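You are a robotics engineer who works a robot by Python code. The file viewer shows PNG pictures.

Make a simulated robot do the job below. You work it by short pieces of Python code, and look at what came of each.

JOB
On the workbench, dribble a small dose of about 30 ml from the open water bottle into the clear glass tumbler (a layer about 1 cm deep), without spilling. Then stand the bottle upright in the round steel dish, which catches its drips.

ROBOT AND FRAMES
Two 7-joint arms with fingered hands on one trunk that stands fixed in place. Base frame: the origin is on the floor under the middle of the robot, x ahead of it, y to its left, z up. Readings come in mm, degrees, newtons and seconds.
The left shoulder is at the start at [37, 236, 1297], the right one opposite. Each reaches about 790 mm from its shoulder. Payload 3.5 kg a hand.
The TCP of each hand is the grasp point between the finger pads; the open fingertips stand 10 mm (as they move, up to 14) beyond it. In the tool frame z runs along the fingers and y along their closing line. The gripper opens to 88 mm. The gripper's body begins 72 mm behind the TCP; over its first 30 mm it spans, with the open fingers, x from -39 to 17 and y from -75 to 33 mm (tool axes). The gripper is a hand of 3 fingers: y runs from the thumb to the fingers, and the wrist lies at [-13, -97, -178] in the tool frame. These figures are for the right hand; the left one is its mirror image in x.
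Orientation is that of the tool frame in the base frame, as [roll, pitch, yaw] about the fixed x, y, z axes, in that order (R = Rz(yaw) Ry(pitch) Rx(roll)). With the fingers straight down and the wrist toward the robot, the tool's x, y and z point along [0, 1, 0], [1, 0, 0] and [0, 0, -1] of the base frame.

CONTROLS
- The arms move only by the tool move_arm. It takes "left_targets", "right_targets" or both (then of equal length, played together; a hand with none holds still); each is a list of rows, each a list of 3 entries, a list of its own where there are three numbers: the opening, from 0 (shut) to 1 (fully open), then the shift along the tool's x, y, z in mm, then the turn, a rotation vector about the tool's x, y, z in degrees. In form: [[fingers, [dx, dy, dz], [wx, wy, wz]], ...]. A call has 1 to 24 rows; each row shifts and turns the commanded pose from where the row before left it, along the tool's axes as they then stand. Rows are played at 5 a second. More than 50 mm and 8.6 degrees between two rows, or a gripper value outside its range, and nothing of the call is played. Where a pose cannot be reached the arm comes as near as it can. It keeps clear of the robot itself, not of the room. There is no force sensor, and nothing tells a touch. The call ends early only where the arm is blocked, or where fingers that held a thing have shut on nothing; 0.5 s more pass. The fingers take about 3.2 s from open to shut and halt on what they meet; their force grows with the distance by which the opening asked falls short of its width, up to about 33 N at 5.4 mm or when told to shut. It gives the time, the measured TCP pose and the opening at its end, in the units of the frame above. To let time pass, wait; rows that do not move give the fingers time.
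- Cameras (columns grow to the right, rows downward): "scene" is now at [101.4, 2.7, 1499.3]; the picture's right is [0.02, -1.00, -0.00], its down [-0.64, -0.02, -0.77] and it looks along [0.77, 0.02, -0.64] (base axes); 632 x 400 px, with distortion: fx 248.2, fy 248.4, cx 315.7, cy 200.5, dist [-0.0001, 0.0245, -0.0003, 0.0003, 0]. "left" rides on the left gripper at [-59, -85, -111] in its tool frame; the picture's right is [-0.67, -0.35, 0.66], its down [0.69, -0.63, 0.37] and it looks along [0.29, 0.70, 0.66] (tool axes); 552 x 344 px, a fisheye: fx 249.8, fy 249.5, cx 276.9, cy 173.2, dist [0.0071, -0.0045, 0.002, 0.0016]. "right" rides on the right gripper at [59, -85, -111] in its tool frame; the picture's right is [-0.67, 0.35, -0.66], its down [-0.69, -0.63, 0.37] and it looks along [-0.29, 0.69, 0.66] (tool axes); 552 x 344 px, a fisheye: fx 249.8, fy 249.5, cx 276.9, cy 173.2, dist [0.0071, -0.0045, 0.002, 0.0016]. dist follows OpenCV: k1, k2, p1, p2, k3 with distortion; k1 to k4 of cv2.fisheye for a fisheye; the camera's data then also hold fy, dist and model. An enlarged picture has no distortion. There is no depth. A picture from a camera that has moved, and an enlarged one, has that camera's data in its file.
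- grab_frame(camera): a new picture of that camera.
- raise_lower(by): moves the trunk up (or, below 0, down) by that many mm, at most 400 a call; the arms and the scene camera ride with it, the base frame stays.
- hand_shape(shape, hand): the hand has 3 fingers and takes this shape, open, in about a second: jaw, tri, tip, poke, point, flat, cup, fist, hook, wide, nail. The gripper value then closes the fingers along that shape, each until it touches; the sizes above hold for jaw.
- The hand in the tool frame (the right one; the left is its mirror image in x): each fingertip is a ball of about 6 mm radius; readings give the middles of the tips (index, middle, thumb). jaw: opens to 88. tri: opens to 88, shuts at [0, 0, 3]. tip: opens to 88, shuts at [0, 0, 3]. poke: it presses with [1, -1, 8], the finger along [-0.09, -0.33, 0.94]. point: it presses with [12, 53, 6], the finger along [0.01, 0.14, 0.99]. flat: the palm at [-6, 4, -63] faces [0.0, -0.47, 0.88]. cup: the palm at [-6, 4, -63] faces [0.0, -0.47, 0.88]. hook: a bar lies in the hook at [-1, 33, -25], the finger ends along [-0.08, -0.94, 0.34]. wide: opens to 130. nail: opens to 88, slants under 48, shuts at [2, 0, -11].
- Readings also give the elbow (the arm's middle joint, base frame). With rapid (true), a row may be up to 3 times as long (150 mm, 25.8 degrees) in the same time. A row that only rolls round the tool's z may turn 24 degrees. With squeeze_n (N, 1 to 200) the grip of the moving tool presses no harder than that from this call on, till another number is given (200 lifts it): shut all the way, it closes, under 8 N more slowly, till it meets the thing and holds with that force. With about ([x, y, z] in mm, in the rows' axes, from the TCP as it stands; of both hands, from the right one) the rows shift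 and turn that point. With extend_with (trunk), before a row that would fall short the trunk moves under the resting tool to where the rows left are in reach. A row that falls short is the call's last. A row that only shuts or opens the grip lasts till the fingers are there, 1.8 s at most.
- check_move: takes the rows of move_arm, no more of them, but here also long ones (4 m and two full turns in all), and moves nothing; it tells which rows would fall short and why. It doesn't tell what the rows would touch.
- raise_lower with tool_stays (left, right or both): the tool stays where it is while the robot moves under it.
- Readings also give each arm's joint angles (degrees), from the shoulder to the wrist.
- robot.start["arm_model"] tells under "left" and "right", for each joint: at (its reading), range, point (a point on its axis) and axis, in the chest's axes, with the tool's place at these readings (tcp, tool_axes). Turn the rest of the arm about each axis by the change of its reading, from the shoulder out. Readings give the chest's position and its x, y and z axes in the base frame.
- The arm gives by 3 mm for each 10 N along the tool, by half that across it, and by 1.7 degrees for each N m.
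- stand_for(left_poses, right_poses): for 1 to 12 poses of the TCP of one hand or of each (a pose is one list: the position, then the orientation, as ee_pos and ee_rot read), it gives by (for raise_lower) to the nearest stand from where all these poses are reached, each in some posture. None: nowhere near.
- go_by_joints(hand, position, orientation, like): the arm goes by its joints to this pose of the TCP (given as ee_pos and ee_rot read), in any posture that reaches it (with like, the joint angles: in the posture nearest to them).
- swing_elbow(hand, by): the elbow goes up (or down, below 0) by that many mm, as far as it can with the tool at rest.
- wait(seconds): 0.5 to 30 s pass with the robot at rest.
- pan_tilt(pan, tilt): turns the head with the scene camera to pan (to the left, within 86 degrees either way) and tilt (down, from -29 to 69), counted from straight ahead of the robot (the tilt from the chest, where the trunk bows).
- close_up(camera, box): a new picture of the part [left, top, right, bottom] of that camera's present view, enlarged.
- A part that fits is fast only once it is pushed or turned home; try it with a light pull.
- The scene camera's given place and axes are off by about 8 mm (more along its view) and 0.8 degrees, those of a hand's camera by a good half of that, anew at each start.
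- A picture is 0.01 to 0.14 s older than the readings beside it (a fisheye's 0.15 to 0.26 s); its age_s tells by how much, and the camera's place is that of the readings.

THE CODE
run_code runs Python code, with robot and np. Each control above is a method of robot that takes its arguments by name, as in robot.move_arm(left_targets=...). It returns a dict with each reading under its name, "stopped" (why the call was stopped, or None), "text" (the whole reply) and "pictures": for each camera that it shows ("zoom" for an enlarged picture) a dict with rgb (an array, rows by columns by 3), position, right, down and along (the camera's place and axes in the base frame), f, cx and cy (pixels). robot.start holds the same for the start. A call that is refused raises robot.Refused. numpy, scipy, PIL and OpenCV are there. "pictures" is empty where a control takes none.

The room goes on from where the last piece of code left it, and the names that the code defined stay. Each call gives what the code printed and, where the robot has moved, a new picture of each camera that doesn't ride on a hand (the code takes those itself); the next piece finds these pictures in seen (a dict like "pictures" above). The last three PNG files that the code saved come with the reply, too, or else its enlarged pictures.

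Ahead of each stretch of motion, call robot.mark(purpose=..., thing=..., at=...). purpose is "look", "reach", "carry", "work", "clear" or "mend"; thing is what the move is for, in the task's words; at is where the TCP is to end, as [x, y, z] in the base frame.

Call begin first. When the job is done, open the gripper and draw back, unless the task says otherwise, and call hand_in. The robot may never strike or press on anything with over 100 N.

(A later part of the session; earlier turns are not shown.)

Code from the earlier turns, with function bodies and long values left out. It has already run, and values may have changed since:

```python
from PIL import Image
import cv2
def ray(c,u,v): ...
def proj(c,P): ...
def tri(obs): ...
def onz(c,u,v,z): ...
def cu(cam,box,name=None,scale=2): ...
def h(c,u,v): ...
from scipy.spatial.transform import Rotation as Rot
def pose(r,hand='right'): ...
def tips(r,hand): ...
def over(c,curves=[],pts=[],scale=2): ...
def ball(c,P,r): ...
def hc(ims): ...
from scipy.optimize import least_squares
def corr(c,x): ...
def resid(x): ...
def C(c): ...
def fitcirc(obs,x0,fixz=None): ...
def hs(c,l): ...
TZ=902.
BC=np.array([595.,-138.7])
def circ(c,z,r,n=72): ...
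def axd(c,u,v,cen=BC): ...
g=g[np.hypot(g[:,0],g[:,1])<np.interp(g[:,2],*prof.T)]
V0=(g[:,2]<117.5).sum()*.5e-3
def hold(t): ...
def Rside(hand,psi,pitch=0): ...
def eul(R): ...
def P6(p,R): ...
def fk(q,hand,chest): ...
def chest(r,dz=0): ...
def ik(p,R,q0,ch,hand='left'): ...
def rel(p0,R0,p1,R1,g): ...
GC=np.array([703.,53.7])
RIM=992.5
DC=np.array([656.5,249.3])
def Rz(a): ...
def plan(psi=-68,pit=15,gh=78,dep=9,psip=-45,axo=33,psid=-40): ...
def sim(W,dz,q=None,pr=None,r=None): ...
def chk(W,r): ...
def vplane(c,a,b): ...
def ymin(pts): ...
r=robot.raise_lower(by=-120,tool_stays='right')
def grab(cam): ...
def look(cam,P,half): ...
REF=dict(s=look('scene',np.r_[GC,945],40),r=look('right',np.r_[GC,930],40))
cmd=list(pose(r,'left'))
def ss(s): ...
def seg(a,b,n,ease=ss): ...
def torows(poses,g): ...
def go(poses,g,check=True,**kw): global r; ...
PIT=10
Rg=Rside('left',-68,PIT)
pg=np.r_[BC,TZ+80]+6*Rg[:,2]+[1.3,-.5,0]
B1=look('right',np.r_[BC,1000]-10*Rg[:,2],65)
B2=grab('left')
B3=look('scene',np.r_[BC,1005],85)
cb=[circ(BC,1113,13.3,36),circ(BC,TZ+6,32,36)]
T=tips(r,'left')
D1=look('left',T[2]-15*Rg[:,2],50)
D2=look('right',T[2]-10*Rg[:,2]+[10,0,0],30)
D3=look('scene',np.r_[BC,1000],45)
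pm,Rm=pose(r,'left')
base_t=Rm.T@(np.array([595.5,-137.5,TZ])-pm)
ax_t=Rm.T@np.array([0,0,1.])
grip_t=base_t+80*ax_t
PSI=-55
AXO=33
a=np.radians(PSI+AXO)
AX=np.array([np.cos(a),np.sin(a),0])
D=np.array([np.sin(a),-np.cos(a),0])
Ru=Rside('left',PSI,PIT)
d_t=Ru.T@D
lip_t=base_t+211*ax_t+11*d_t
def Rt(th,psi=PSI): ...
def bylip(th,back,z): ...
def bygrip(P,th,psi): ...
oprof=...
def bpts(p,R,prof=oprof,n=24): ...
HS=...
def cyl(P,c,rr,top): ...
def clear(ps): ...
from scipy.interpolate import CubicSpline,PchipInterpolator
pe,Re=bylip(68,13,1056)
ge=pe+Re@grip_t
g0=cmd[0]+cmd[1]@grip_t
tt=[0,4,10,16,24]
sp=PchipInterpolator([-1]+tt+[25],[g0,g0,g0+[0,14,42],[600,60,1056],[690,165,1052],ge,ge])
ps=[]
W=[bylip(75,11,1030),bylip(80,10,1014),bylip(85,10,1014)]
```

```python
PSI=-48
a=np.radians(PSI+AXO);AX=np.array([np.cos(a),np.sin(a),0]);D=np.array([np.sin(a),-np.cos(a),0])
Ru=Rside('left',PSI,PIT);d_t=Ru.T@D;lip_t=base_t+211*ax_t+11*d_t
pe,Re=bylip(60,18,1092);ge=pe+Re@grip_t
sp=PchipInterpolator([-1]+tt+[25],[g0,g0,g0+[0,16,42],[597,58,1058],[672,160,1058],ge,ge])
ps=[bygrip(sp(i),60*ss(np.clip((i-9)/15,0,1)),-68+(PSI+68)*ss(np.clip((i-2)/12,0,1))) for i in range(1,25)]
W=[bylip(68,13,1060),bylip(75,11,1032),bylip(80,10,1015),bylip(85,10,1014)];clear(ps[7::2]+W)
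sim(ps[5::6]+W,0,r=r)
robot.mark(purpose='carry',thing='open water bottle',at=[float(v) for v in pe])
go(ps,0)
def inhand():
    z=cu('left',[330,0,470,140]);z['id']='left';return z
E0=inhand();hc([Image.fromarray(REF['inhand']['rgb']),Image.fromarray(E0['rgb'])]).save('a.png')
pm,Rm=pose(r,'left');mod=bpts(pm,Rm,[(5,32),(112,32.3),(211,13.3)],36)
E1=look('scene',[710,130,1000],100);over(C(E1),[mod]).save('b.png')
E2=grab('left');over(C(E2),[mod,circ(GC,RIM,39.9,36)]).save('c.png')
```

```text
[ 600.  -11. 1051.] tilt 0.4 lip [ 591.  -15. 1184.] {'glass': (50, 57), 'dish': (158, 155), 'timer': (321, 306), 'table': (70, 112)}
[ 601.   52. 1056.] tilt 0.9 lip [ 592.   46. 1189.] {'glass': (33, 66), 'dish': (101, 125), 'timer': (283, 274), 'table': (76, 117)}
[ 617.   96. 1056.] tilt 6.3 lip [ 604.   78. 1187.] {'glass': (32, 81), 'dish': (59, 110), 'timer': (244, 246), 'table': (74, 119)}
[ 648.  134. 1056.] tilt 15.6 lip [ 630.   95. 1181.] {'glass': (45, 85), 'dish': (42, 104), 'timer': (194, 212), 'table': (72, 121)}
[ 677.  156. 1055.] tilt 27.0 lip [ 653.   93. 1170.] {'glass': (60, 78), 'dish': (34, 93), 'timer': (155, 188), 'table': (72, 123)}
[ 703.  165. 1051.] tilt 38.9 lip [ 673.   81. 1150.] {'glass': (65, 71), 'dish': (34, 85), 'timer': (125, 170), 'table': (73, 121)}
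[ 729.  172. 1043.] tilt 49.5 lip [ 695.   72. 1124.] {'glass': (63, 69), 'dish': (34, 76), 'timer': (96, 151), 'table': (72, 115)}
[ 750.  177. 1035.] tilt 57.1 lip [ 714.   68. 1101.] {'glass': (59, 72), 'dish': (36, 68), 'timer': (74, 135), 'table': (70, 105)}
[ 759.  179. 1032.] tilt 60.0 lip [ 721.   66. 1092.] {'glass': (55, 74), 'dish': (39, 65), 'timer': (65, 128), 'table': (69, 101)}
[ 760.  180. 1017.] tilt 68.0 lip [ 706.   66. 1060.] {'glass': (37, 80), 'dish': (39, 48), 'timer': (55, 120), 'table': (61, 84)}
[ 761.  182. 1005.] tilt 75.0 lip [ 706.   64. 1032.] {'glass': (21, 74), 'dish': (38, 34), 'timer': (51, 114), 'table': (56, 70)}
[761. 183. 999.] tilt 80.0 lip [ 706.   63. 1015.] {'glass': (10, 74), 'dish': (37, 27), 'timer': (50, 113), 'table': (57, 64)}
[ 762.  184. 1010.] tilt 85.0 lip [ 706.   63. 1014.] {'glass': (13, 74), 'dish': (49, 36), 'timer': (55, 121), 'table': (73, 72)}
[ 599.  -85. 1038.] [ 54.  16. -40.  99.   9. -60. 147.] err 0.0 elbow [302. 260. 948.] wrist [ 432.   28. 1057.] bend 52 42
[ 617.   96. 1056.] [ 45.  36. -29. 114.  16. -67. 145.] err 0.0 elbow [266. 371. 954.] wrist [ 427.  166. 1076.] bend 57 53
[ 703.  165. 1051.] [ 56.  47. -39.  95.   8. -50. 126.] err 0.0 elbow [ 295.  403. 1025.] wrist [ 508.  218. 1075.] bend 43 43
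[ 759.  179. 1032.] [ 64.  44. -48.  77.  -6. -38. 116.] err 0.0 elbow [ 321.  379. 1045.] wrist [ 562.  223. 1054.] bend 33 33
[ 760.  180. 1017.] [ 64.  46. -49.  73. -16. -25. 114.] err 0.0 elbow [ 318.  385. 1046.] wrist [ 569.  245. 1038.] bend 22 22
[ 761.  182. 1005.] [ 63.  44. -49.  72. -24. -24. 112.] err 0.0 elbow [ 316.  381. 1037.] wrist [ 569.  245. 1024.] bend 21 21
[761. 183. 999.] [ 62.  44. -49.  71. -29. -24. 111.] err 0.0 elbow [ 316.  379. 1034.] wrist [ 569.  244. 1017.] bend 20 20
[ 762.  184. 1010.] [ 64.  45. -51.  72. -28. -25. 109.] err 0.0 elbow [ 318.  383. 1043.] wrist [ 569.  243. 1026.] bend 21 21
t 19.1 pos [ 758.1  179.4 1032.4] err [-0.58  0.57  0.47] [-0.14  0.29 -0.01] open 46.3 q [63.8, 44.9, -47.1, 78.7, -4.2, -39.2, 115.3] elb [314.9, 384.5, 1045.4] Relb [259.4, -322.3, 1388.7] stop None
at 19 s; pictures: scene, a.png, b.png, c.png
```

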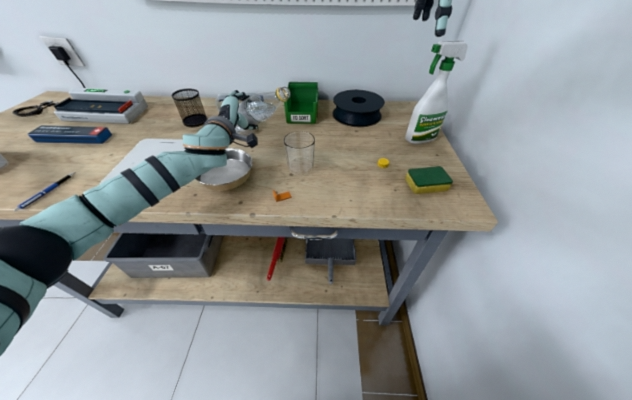

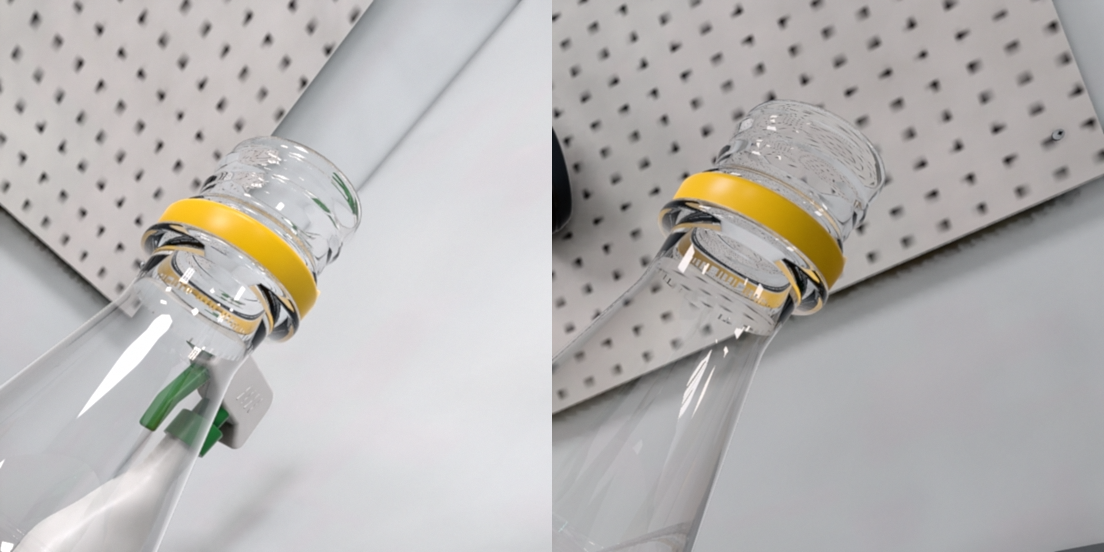

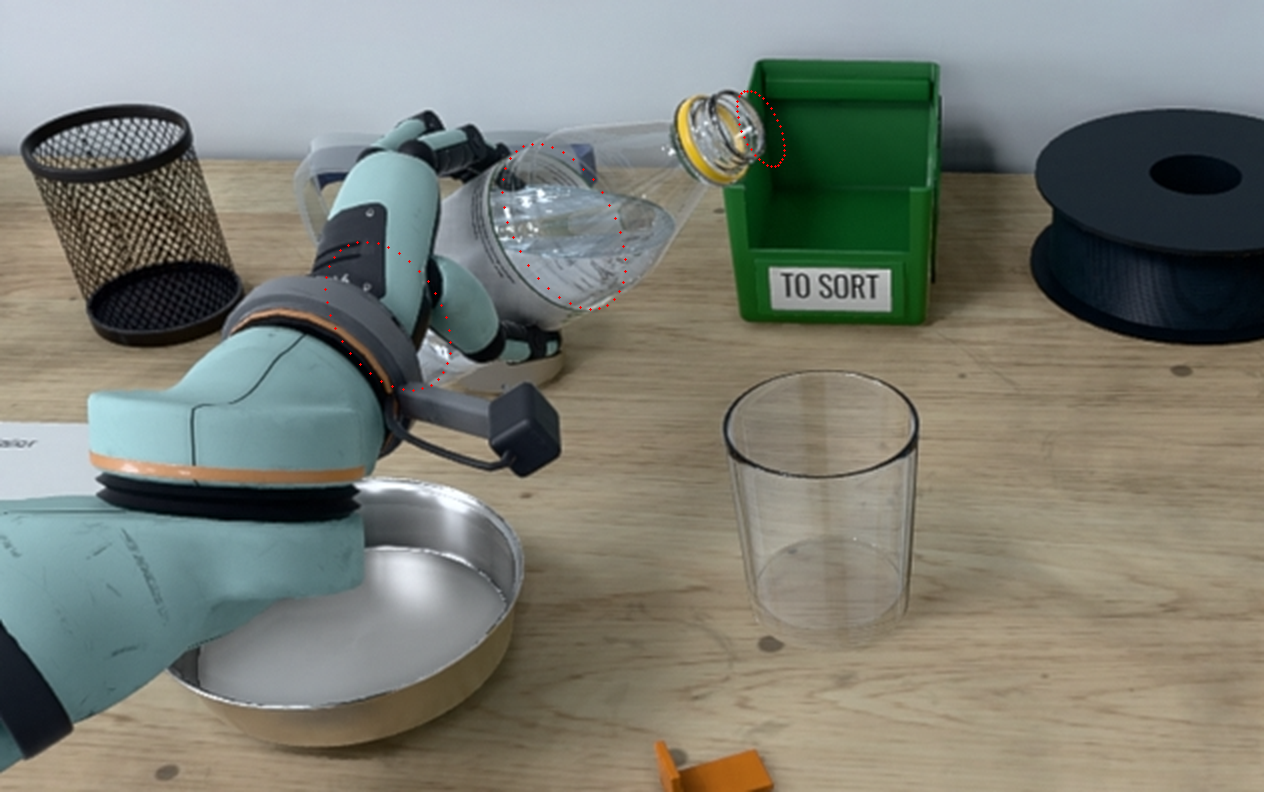

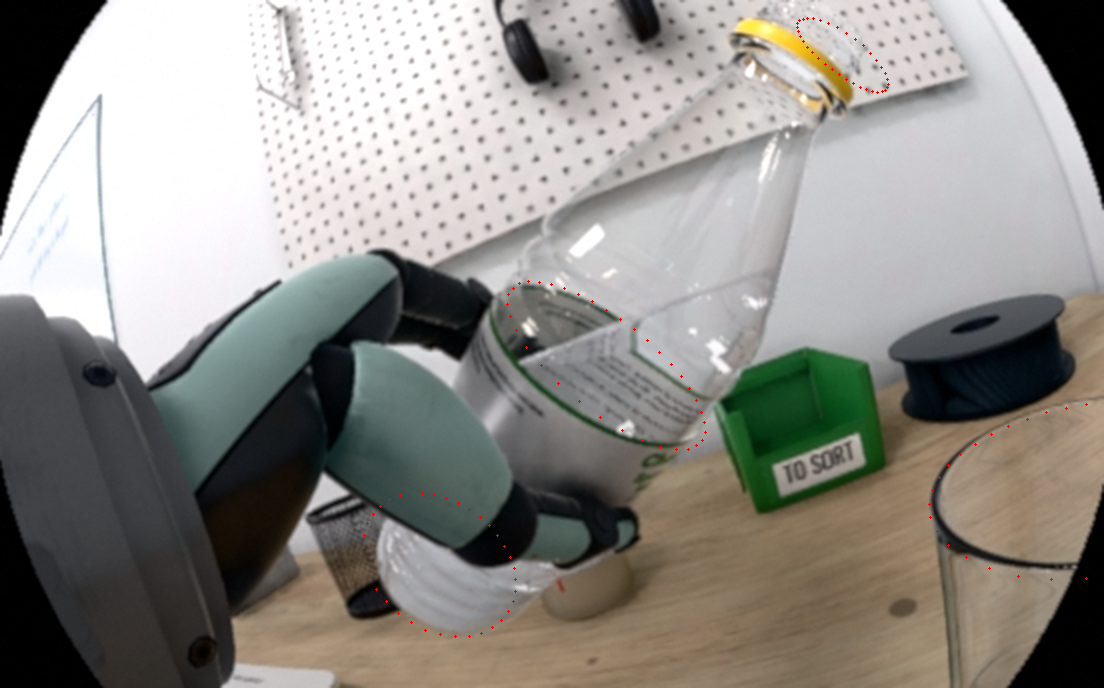

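```python
def Rt(th,psi=None):return Rz(0 if psi is None else psi-PSI)@Rot.from_rotvec(AX*np.radians(th)).as_matrix()@Ru
def circ3(c,a,rr,n=240):
    e1=np.cross(a,[1,0,0.]);e1/=np.linalg.norm(e1);e2=np.cross(a,e1);t=np.linspace(0,2*np.pi,n,endpoint=False)[:,None]
    return c+rr*(e1*np.cos(t)+e2*np.sin(t))
def rays(c,uv):
    return np.array(c['position']),np.array([ray(c,u,v)[1] for u,v in uv])
def mask(c,kind):
    hsv=cv2.cvtColor(c['rgb'],cv2.COLOR_RGB2HSV);Hh,S,V=[hsv[...,i].astype(int) for i in range(3)]
    return (Hh>17)&(Hh<32)&(S>170)&(V>110) if kind=='y' else (Hh>45)&(Hh<85)&(S>80)&(V>30)
def rdist(o,d,P):
    Q=P-o;t=d@Q.T;return np.sqrt(np.maximum((Q**2).sum(1)[None]-t**2,0)).min(1)
FE={'y':(197.5,15.5),'g':(111.,32.3)}
def fitb(views,base,ax,gate=(12,4,2.5),w=None):
    for gt in gate:
        obs=[]
        for c,k in views:
            cc=C(c);uv=np.argwhere(mask(c,k))[:,::-1];P=circ3(base+FE[k][0]*ax,ax,FE[k][1])
            pu=proj(cc,P);m=gt*cc['f']/((P.mean(0)-cc['position'])@cc['along'])*1.5
            uv=uv[((uv>pu.min(0)-m)&(uv<pu.max(0)+m)).all(1)]
            if len(uv)<10:continue
            uv=uv[::max(1,len(uv)//400)];o,d=rays(cc,uv);ok=rdist(o,d,P)<(gt+1 if k=='y' else gt*.5)
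            if ok.sum()>5:obs.append((k,o,d[ok]))
        e1=np.cross(ax,[1,0,0.]);e1/=np.linalg.norm(e1);e2=np.cross(ax,e1);mid=base+150*ax
        def un(x):
            a=ax+(x[3]*e1+x[4]*e2)/50;a=a/np.linalg.norm(a);return mid+x[:3]-150*a,a
        def f(x):
            b,a=un(x);return np.concatenate([rdist(o,d,circ3(b+FE[k][0]*a,a,FE[k][1],400))/np.sqrt(len(d)) for k,o,d in obs])
        s=least_squares(f,np.zeros(5),max_nfev=60);base,ax=un(s.x)
    return base,ax,[(k,len(d),round(float(np.sqrt((rdist(o,d,circ3(base+FE[k][0]*ax,ax,FE[k][1],400))**2).mean())),2)) for k,o,d in obs]
b,a_,info=fitb([(B3,'y'),(D3,'g'),(B1,'y'),(REF['inhand'],'y'),(REF['inhand_full'],'g')],np.array([595.5,-137.5,TZ]),np.array([0,0,1.]));print('ref',b,np.degrees(a_[:2]),info)
def measure(draw=True):
    global base_t,ax_t,grip_t,F1,F2,F3,F4
    pm,Rm=pose(r,'left');b=pm+Rm@base_t;a_=Rm@ax_t
    F1=look('scene',b+160*a_,48);F2=inhand();F3=look('left',b+111*a_,65);F4=look('right',b+170*a_,35)
    b,a_,info=fitb([(F1,'y'),(F1,'g'),(F2,'y'),(F3,'g'),(F4,'y'),(F4,'g')],b,a_)
    bt=Rm.T@(b-pm);at=Rm.T@a_
    print('tilt',np.degrees(np.arccos(a_[2])).round(2),'head',np.degrees(np.arctan2(a_[1],a_[0])).round(1),'mouth',b+211*a_,'grip_t',bt+80*at,'was',grip_t,'turn',np.degrees(np.cross(ax_t,at)),info)
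    if draw:
        cv=[circ3(b+s*a_,a_,rr,36) for s,rr in ((5,32),(111,32.3),(211,13.3))]+[circ(GC,RIM,39.9,36)]
        over(C(F1),cv).save('a.png');over(C(grab('left')),cv).save('b.png');over(C(F4),cv).save('c.png')
    return bt,at
base_t0,ax_t0=base_t.copy(),ax_t.copy()
bt,at=measure();print(r['left_fingertips'])
```

```text
ref [ 589.16 -135.95  902.22] [ 2.26 -0.55] [('y', 369, 0.99), ('g', 321, 0.68), ('y', 319, 0.59), ('y', 417, 0.94), ('g', 120, 0.92)]
tilt 55.2 head -107.3 mouth [ 716.69   77.01 1107.45] grip_t [-0.68 -5.73 -7.49] was [-0.18 -0.01 -7.38] turn [ 0.55 -3.89 -2.93] [('y', 410, 1.6), ('g', 112, 0.74), ('y', 436, 1.24), ('g', 275, 0.78), ('y', 514, 1.63), ('g', 15, 0.29)]
[[-4.8, 31.7, 2.7], [9.9, 34.3, 2.8], [-0.9, -32.2, 2.0]]
at 19 s; pictures: a.png, b.png, c.png
```

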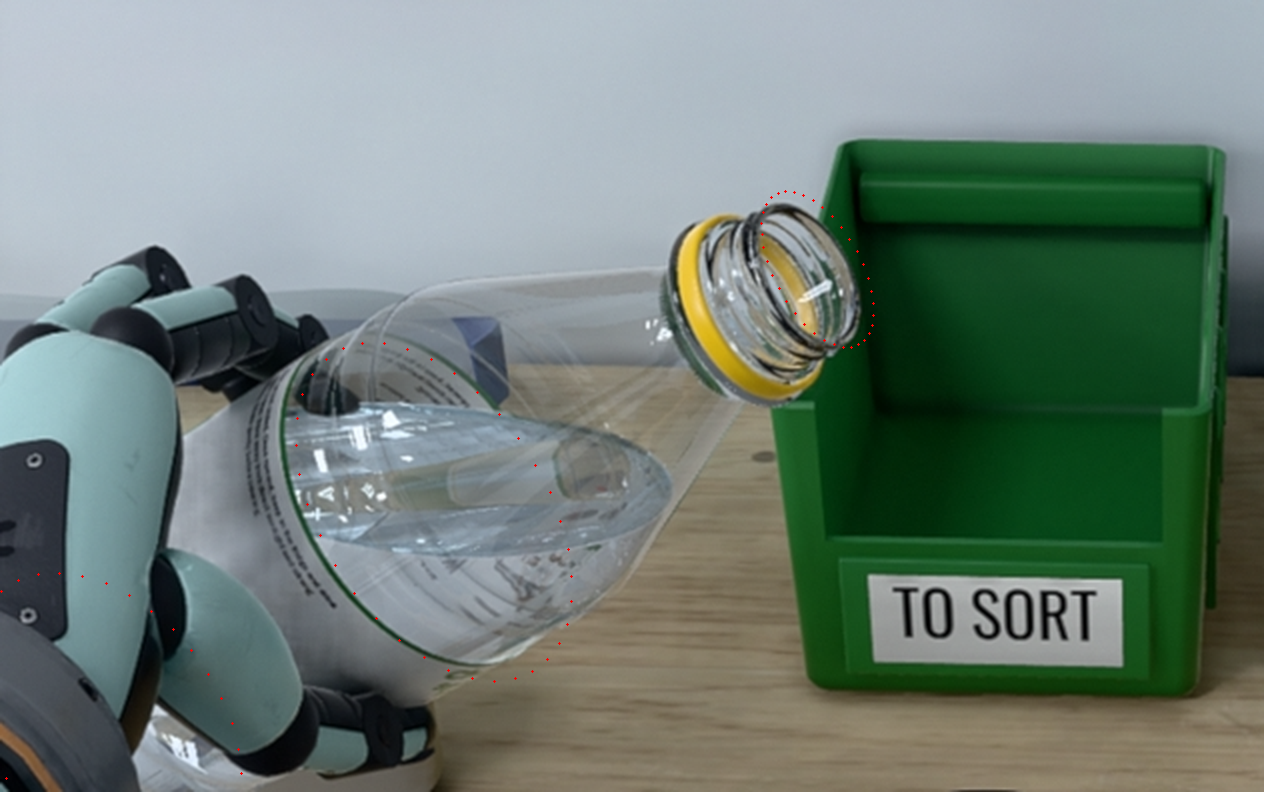

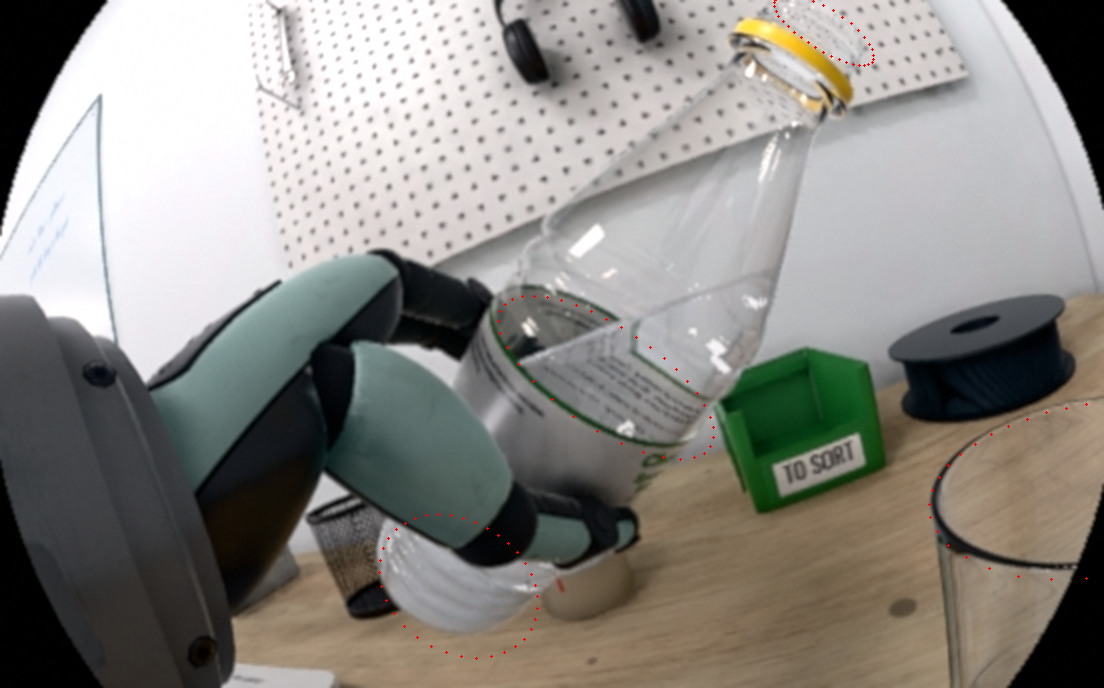

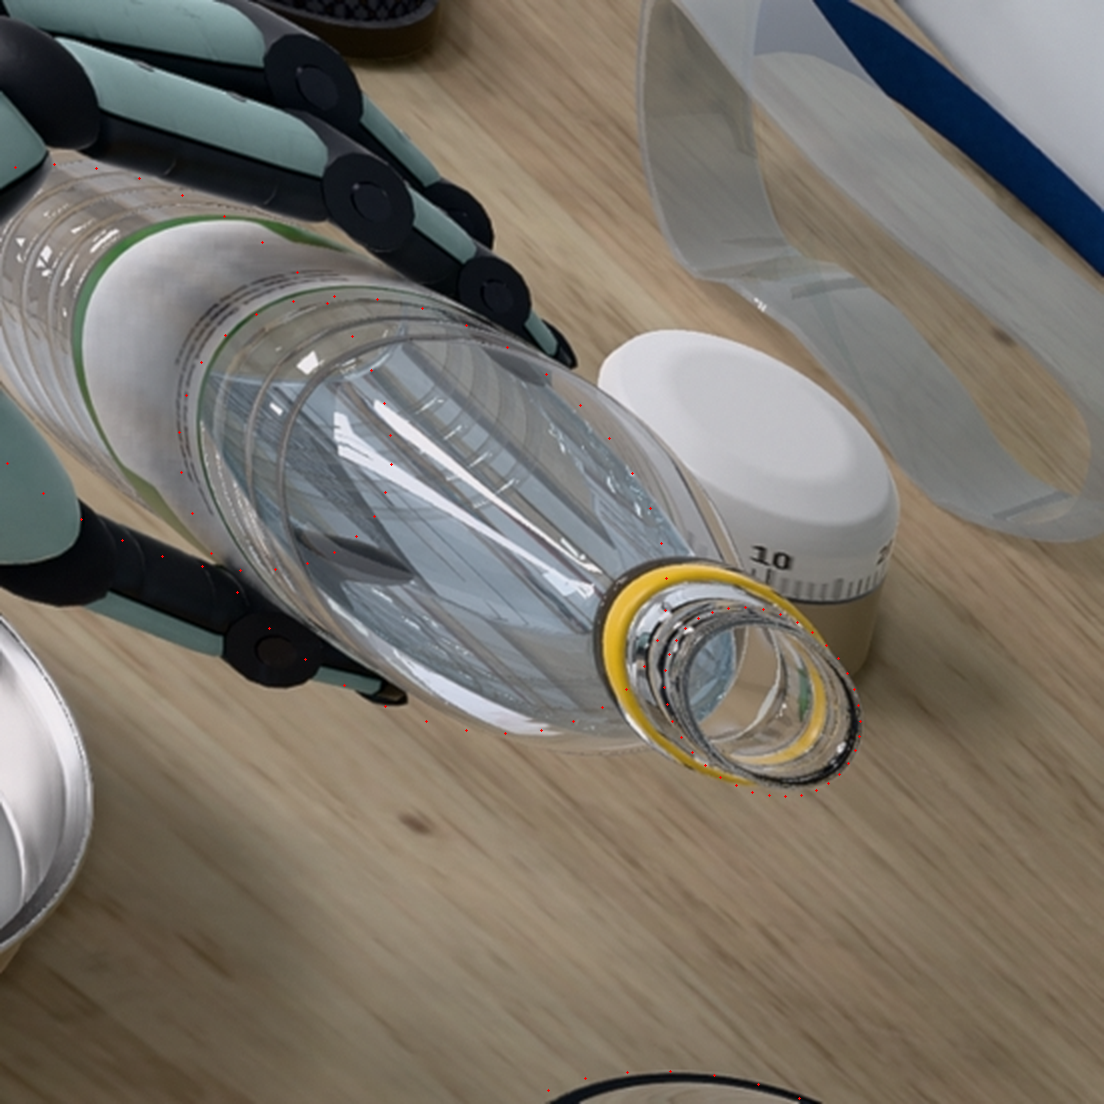

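```python
def fitpivot(views,pm,Rm,ax,gate=(10,3)):
    x=np.zeros(5)
    e1=np.cross(ax,[0,1,0.]);e1/=np.linalg.norm(e1);e2=np.cross(ax,e1)
    def un(x):
        a=ax+(x[3]*e1+x[4]*e2)/100;a=a/np.linalg.norm(a);return grip_t0+x[:3]-80*a,a
    for gt in gate:
        obs=[];b,a=un(x)
        for c,k in views:
            cc=C(c);uv=np.argwhere(mask(c,k))[:,::-1];P=circ3(pm+Rm@(b+FE[k][0]*a),Rm@a,FE[k][1])
            uv=uv[::max(1,len(uv)//500)]
            if len(uv)<10:continue
            o,d=rays(cc,uv);ok=rdist(o,d,P)<(gt if k=='y' else gt*.4)
            if ok.sum()>5:obs.append((k,o,d[ok]))
        def f(x):
            b,a=un(x);return np.concatenate([rdist(o,d,circ3(pm+Rm@(b+FE[k][0]*a),Rm@a,FE[k][1],400))/np.sqrt(len(d)) for k,o,d in obs]+[x[:3]*[.4,.8,.6]])
        x=least_squares(f,x,max_nfev=60).x
    return un(x)
grip_t0=base_t0+80*ax_t0
br,ar=fitpivot([(REF['inhand'],'y'),(REF['inhand_full'],'g')],*REF['inhand_pose'],ax_t0);print(br+80*ar-grip_t0,np.degrees(np.cross(ax_t0,ar)))
def measure(draw=True):
    global base_t,ax_t,grip_t,lip_t,F1,F2,F3,F4,TILT
    pm,Rm=pose(r,'left');F2=inhand();F3=grab('left')
    bt,at=fitpivot([(F2,'y'),(F3,'g')],pm,Rm,ax_t)
    gt=bt+80*at-(br+80*ar-grip_t0);at=at-(ar-ax_t0);at/=np.linalg.norm(at)
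    ax_t=at;grip_t=gt;base_t=gt-80*at
    b=pm+Rm@base_t;a_=Rm@ax_t;dn=np.array([0,0,-1.])+a_*a_[2];dn/=np.linalg.norm(dn)
    lip_t=base_t+211*ax_t+11*Rm.T@dn;TILT=np.degrees(np.arccos(a_[2]))
    print('tilt',TILT.round(2),'head',np.degrees(np.arctan2(a_[1],a_[0])).round(1),'lip',pm+Rm@lip_t,'grip shift',gt-grip_t0,'pivot',np.degrees(np.cross(ax_t0,at)))
    if draw:
        F1=look('scene',b+160*a_,48);F4=look('right',b+190*a_,45)
        cv=[circ3(b+s*a_,a_,rr,36) for s,rr in ((5,32),(111,32.3),(211,13.3))]+[circ(GC,RIM,39.9,36)]
        over(C(F1),cv).save('a.png');over(C(F3),cv).save('b.png');over(C(F4),cv).save('c.png')
measure()
```

```text
[ 0.11  0.01 -0.  ] [-0.01 -0.69  0.09]
tilt 56.74 head -109.7 lip [ 713.22   71.87 1099.75] grip shift [-1.14 -0.01 -0.13] pivot [ 0.13 -4.82 -0.6 ]
at 19 s; pictures: a.png, b.png, c.png
```

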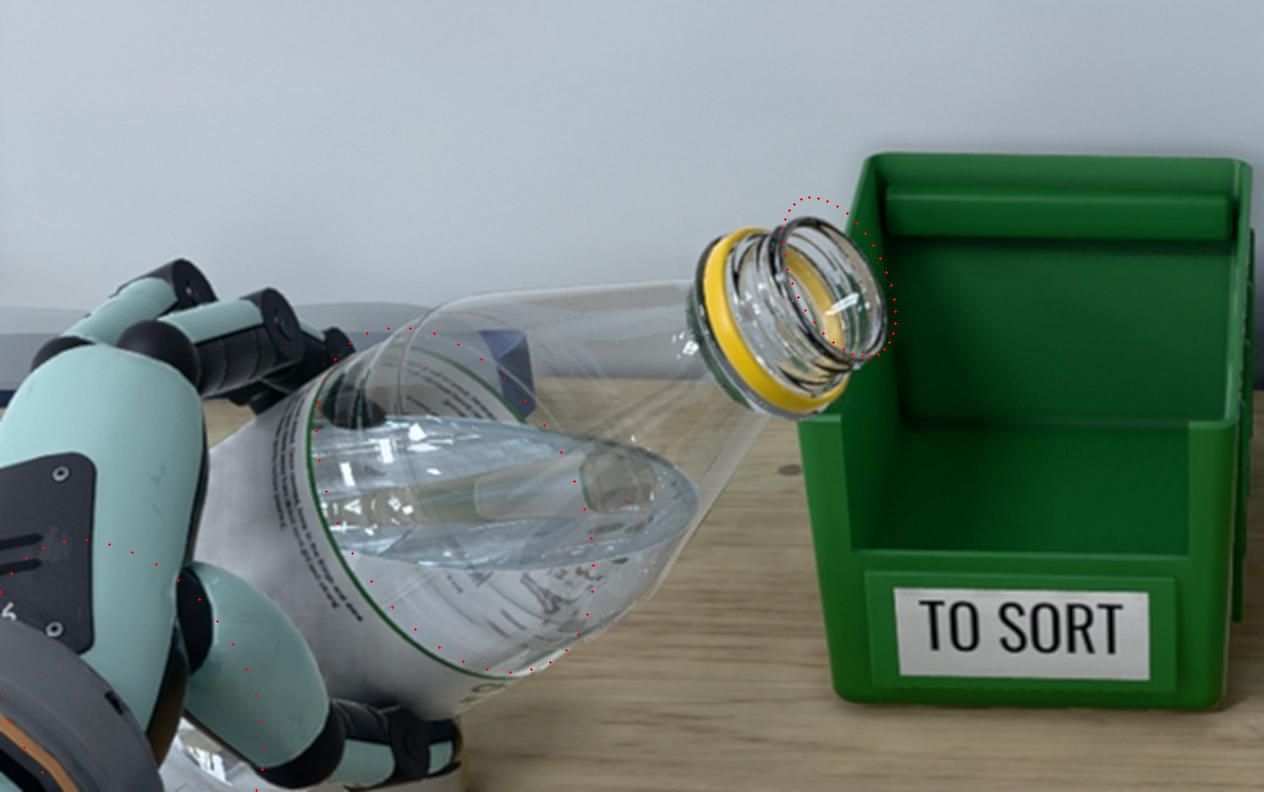

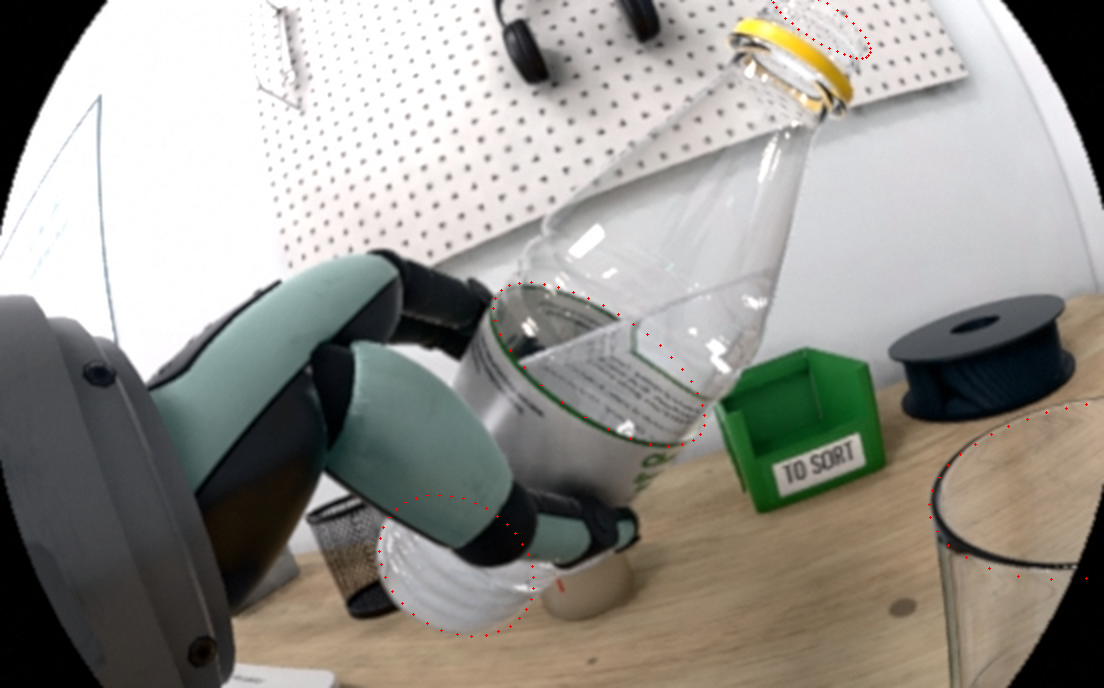

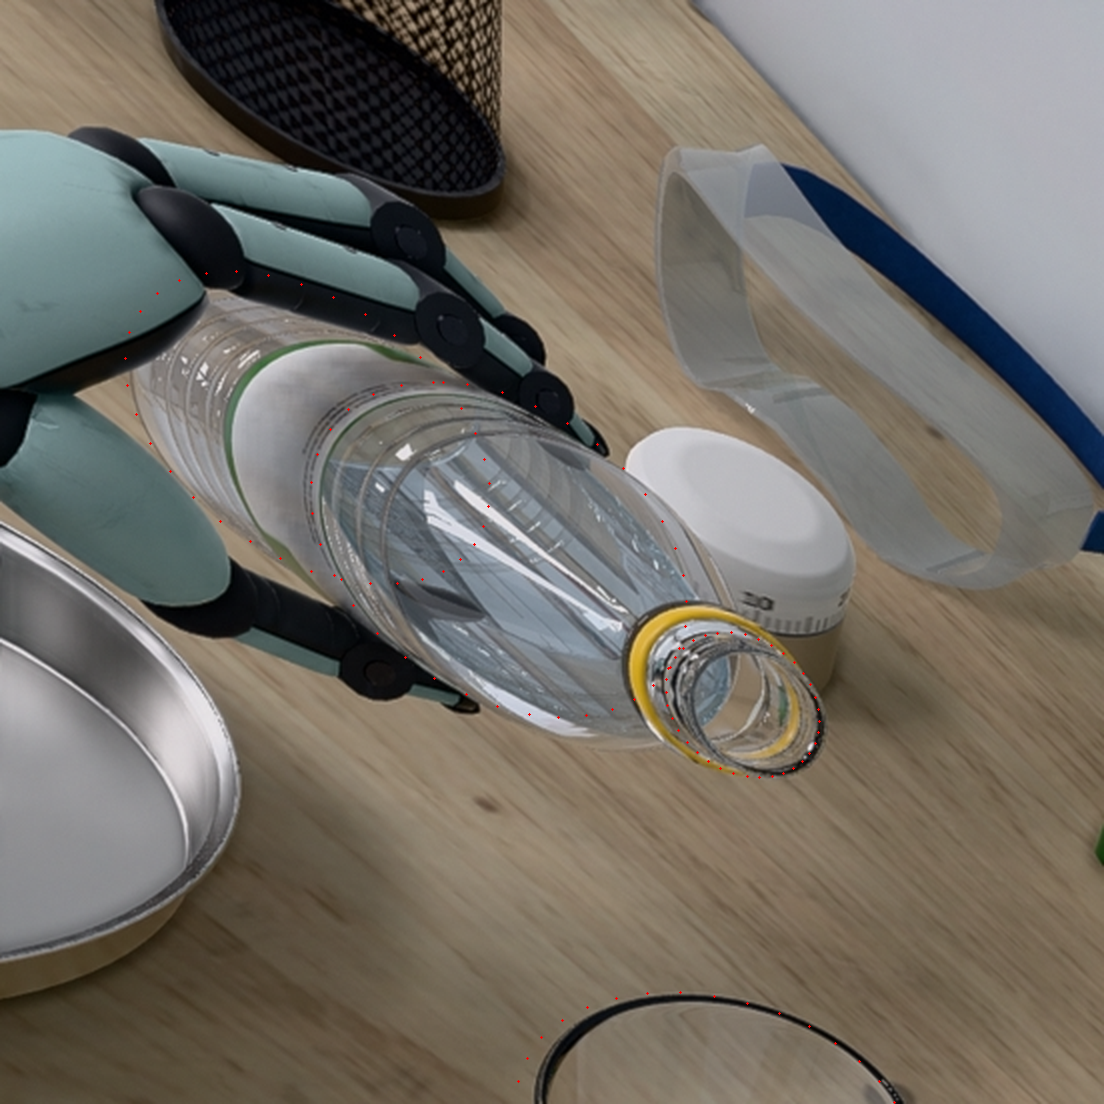

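```python
def com(t,V=V0):
    t=np.radians(t);hh=g[:,2]*np.cos(t)-g[:,0]*np.sin(t);n=int(V*2000);idx=np.argpartition(hh,n)[:n]
    return round(float((g[idx,2].mean()*V+22*105)/(V+22)),1),round(float(hh[idx].max()-(211*np.cos(t)-11*np.sin(t))),1)
print([(t,com(t)) for t in (0,57,70,73,76,78,80,82)])
def tiltpath(dth,back,z,n,ease=ss):
    p,R=cmd;a_=R@ax_t;d=np.r_[a_[:2],0];d/=np.linalg.norm(d);A=np.cross([0,0,1.],d)
    l0=p+R@lip_t;l1=l0 if back is None else np.r_[GC,z]-back*d
    out=[]
    for s in np.linspace(0,1,n+1)[1:]:
        u=ease(s);R1=Rot.from_rotvec(A*np.radians(dth*u)).as_matrix()@R;out.append((l0+(l1-l0)*u-R1@lip_t,R1))
    return out
ps=tiltpath(73-TILT,11,1038,10);clear(ps[4::5])
robot.mark(purpose='work',thing='open water bottle, pouring into the clear glass tumbler',at=[float(v) for v in ps[-1][0]])
go(ps,0);measure()
```

```text
[(0, (62.4, -93.8)), (57, (64.4, -40.9)), (70, (67.3, -19.3)), (73, (68.7, -13.8)), (76, (70.6, -8.0)), (78, (72.3, -4.0)), (80, (74.4, 0.0)), (82, (77.0, 4.0))]
[ 758.  183. 1019.] tilt 65.1 lip [ 710.   68. 1068.] {'glass': (42, 68), 'dish': (35, 49), 'timer': (59, 122), 'table': (61, 85)}
[ 757.  185. 1006.] tilt 73.2 lip [ 707.   64. 1038.] {'glass': (25, 64), 'dish': (32, 34), 'timer': (57, 119), 'table': (56, 69)}
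t 21.5 pos [ 754.9  184.7 1006.8] err [-1.81 -0.26  0.33] [-0.05  0.24  0.09] open 45.4 q [61.4, 43.7, -48.7, 77.4, -19.1, -37.7, 111.7] elb [316.0, 381.5, 1028.8] Relb [259.4, -322.3, 1388.7] stop None
tilt 71.66 head -108.0 lip [ 709.42   64.74 1041.51] grip shift [ 0.46 -0.01  0.06] pivot [ 0.49 -4.17 -2.62]
at 22 s; pictures: scene, a.png, b.png, c.png
```

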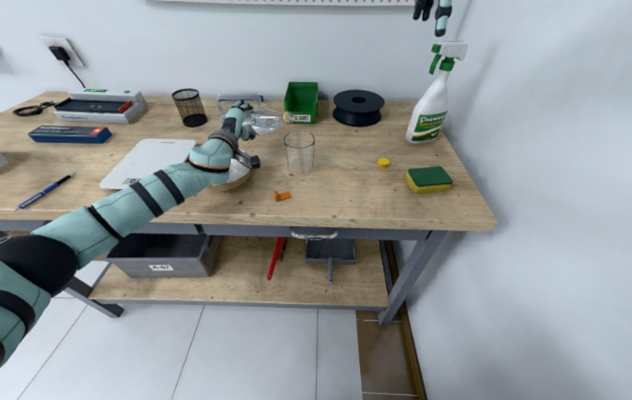

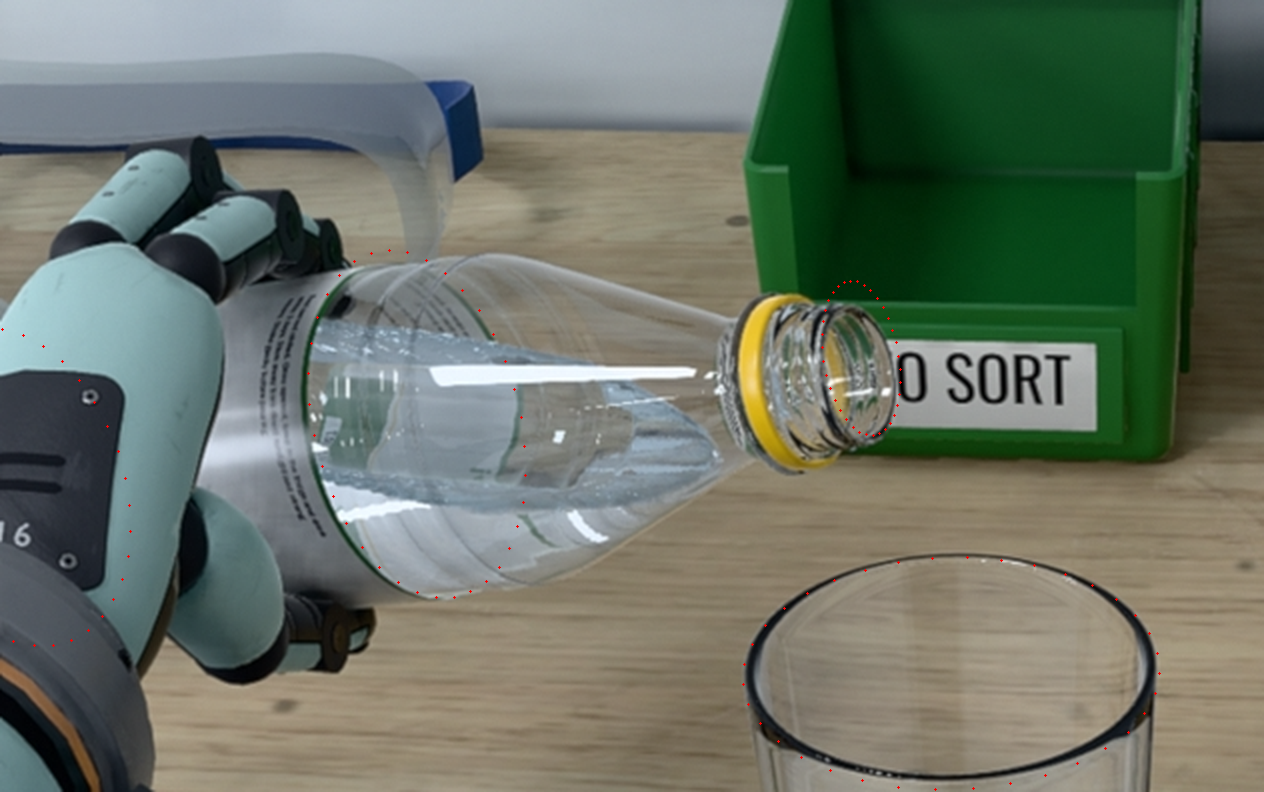

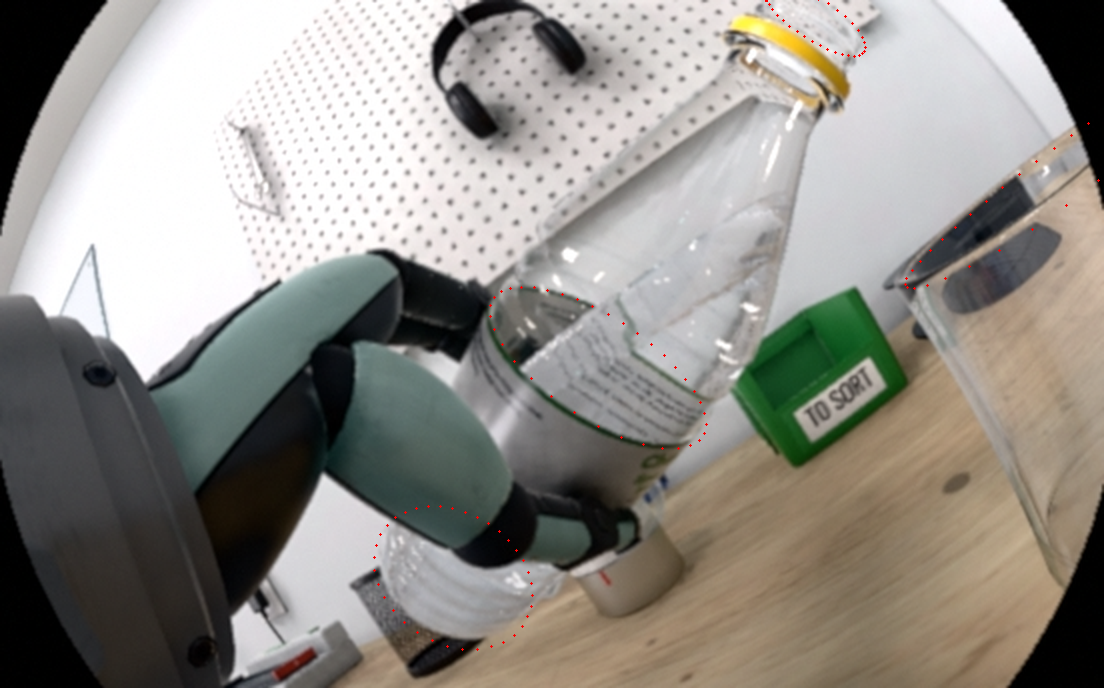

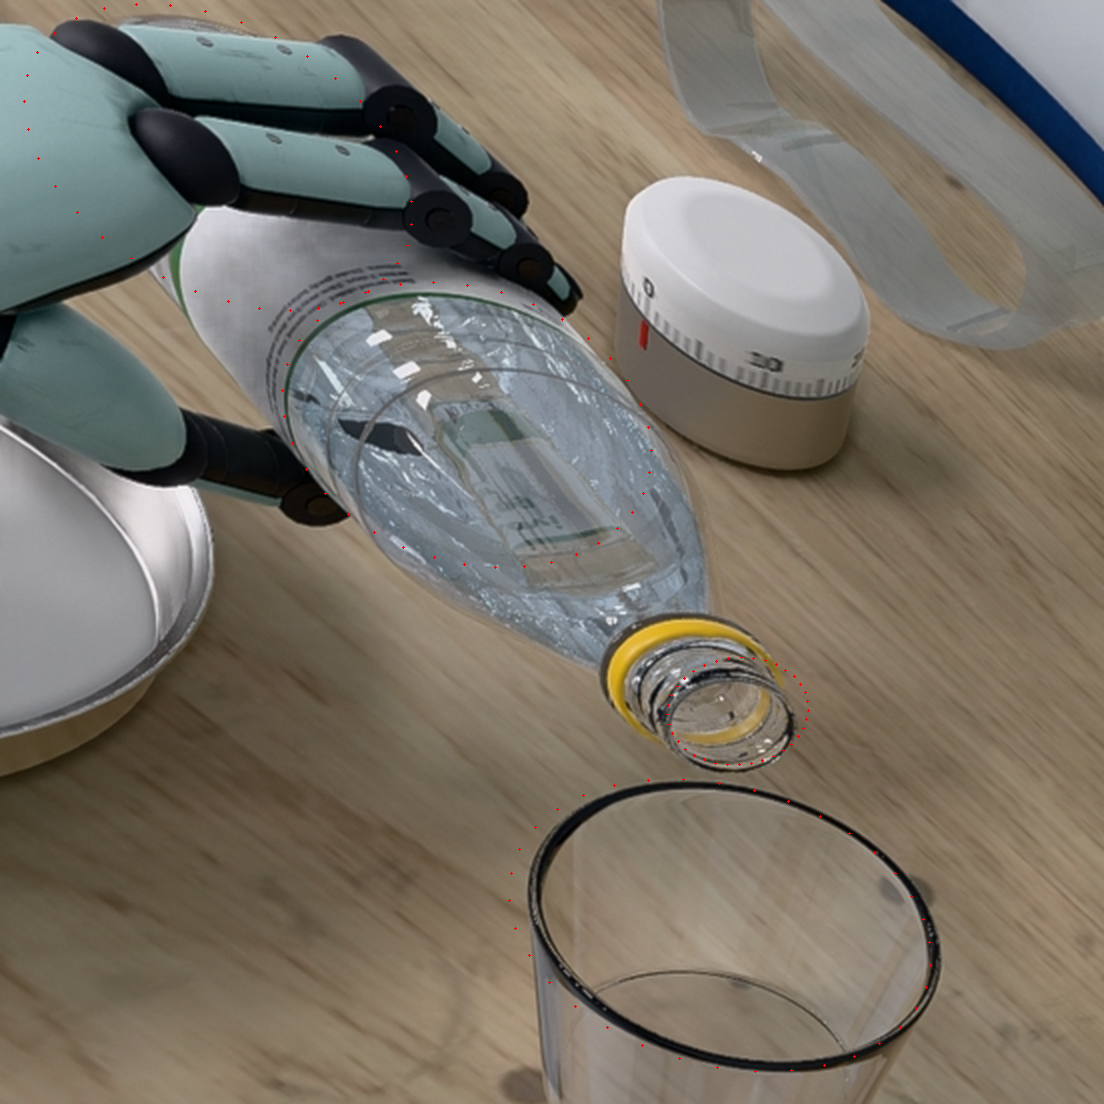

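```python
u,v=proj(C(grab('scene')),np.r_[GC,970])[0]
GBOX=[u-62,v-39,u+62,v+39]
def gpic():
    z=cu('scene',GBOX);z['id']='scene';return z
G0=gpic();print(G0['f'])
G0r=look('right',np.r_[GC,925],30)
over(G0).save('a.png');over(G0r).save('b.png')
N0=look('left',pose(r,'left')[0]+pose(r,'left')[1]@(lip_t-15*ax_t),45);over(N0).save('c.png')
print(r['time_s'],robot.grab_frame(camera='scene').get('time_s'))
```

```text
1261.7
21.5 None
at 22 s; pictures: a.png, b.png, c.png
```

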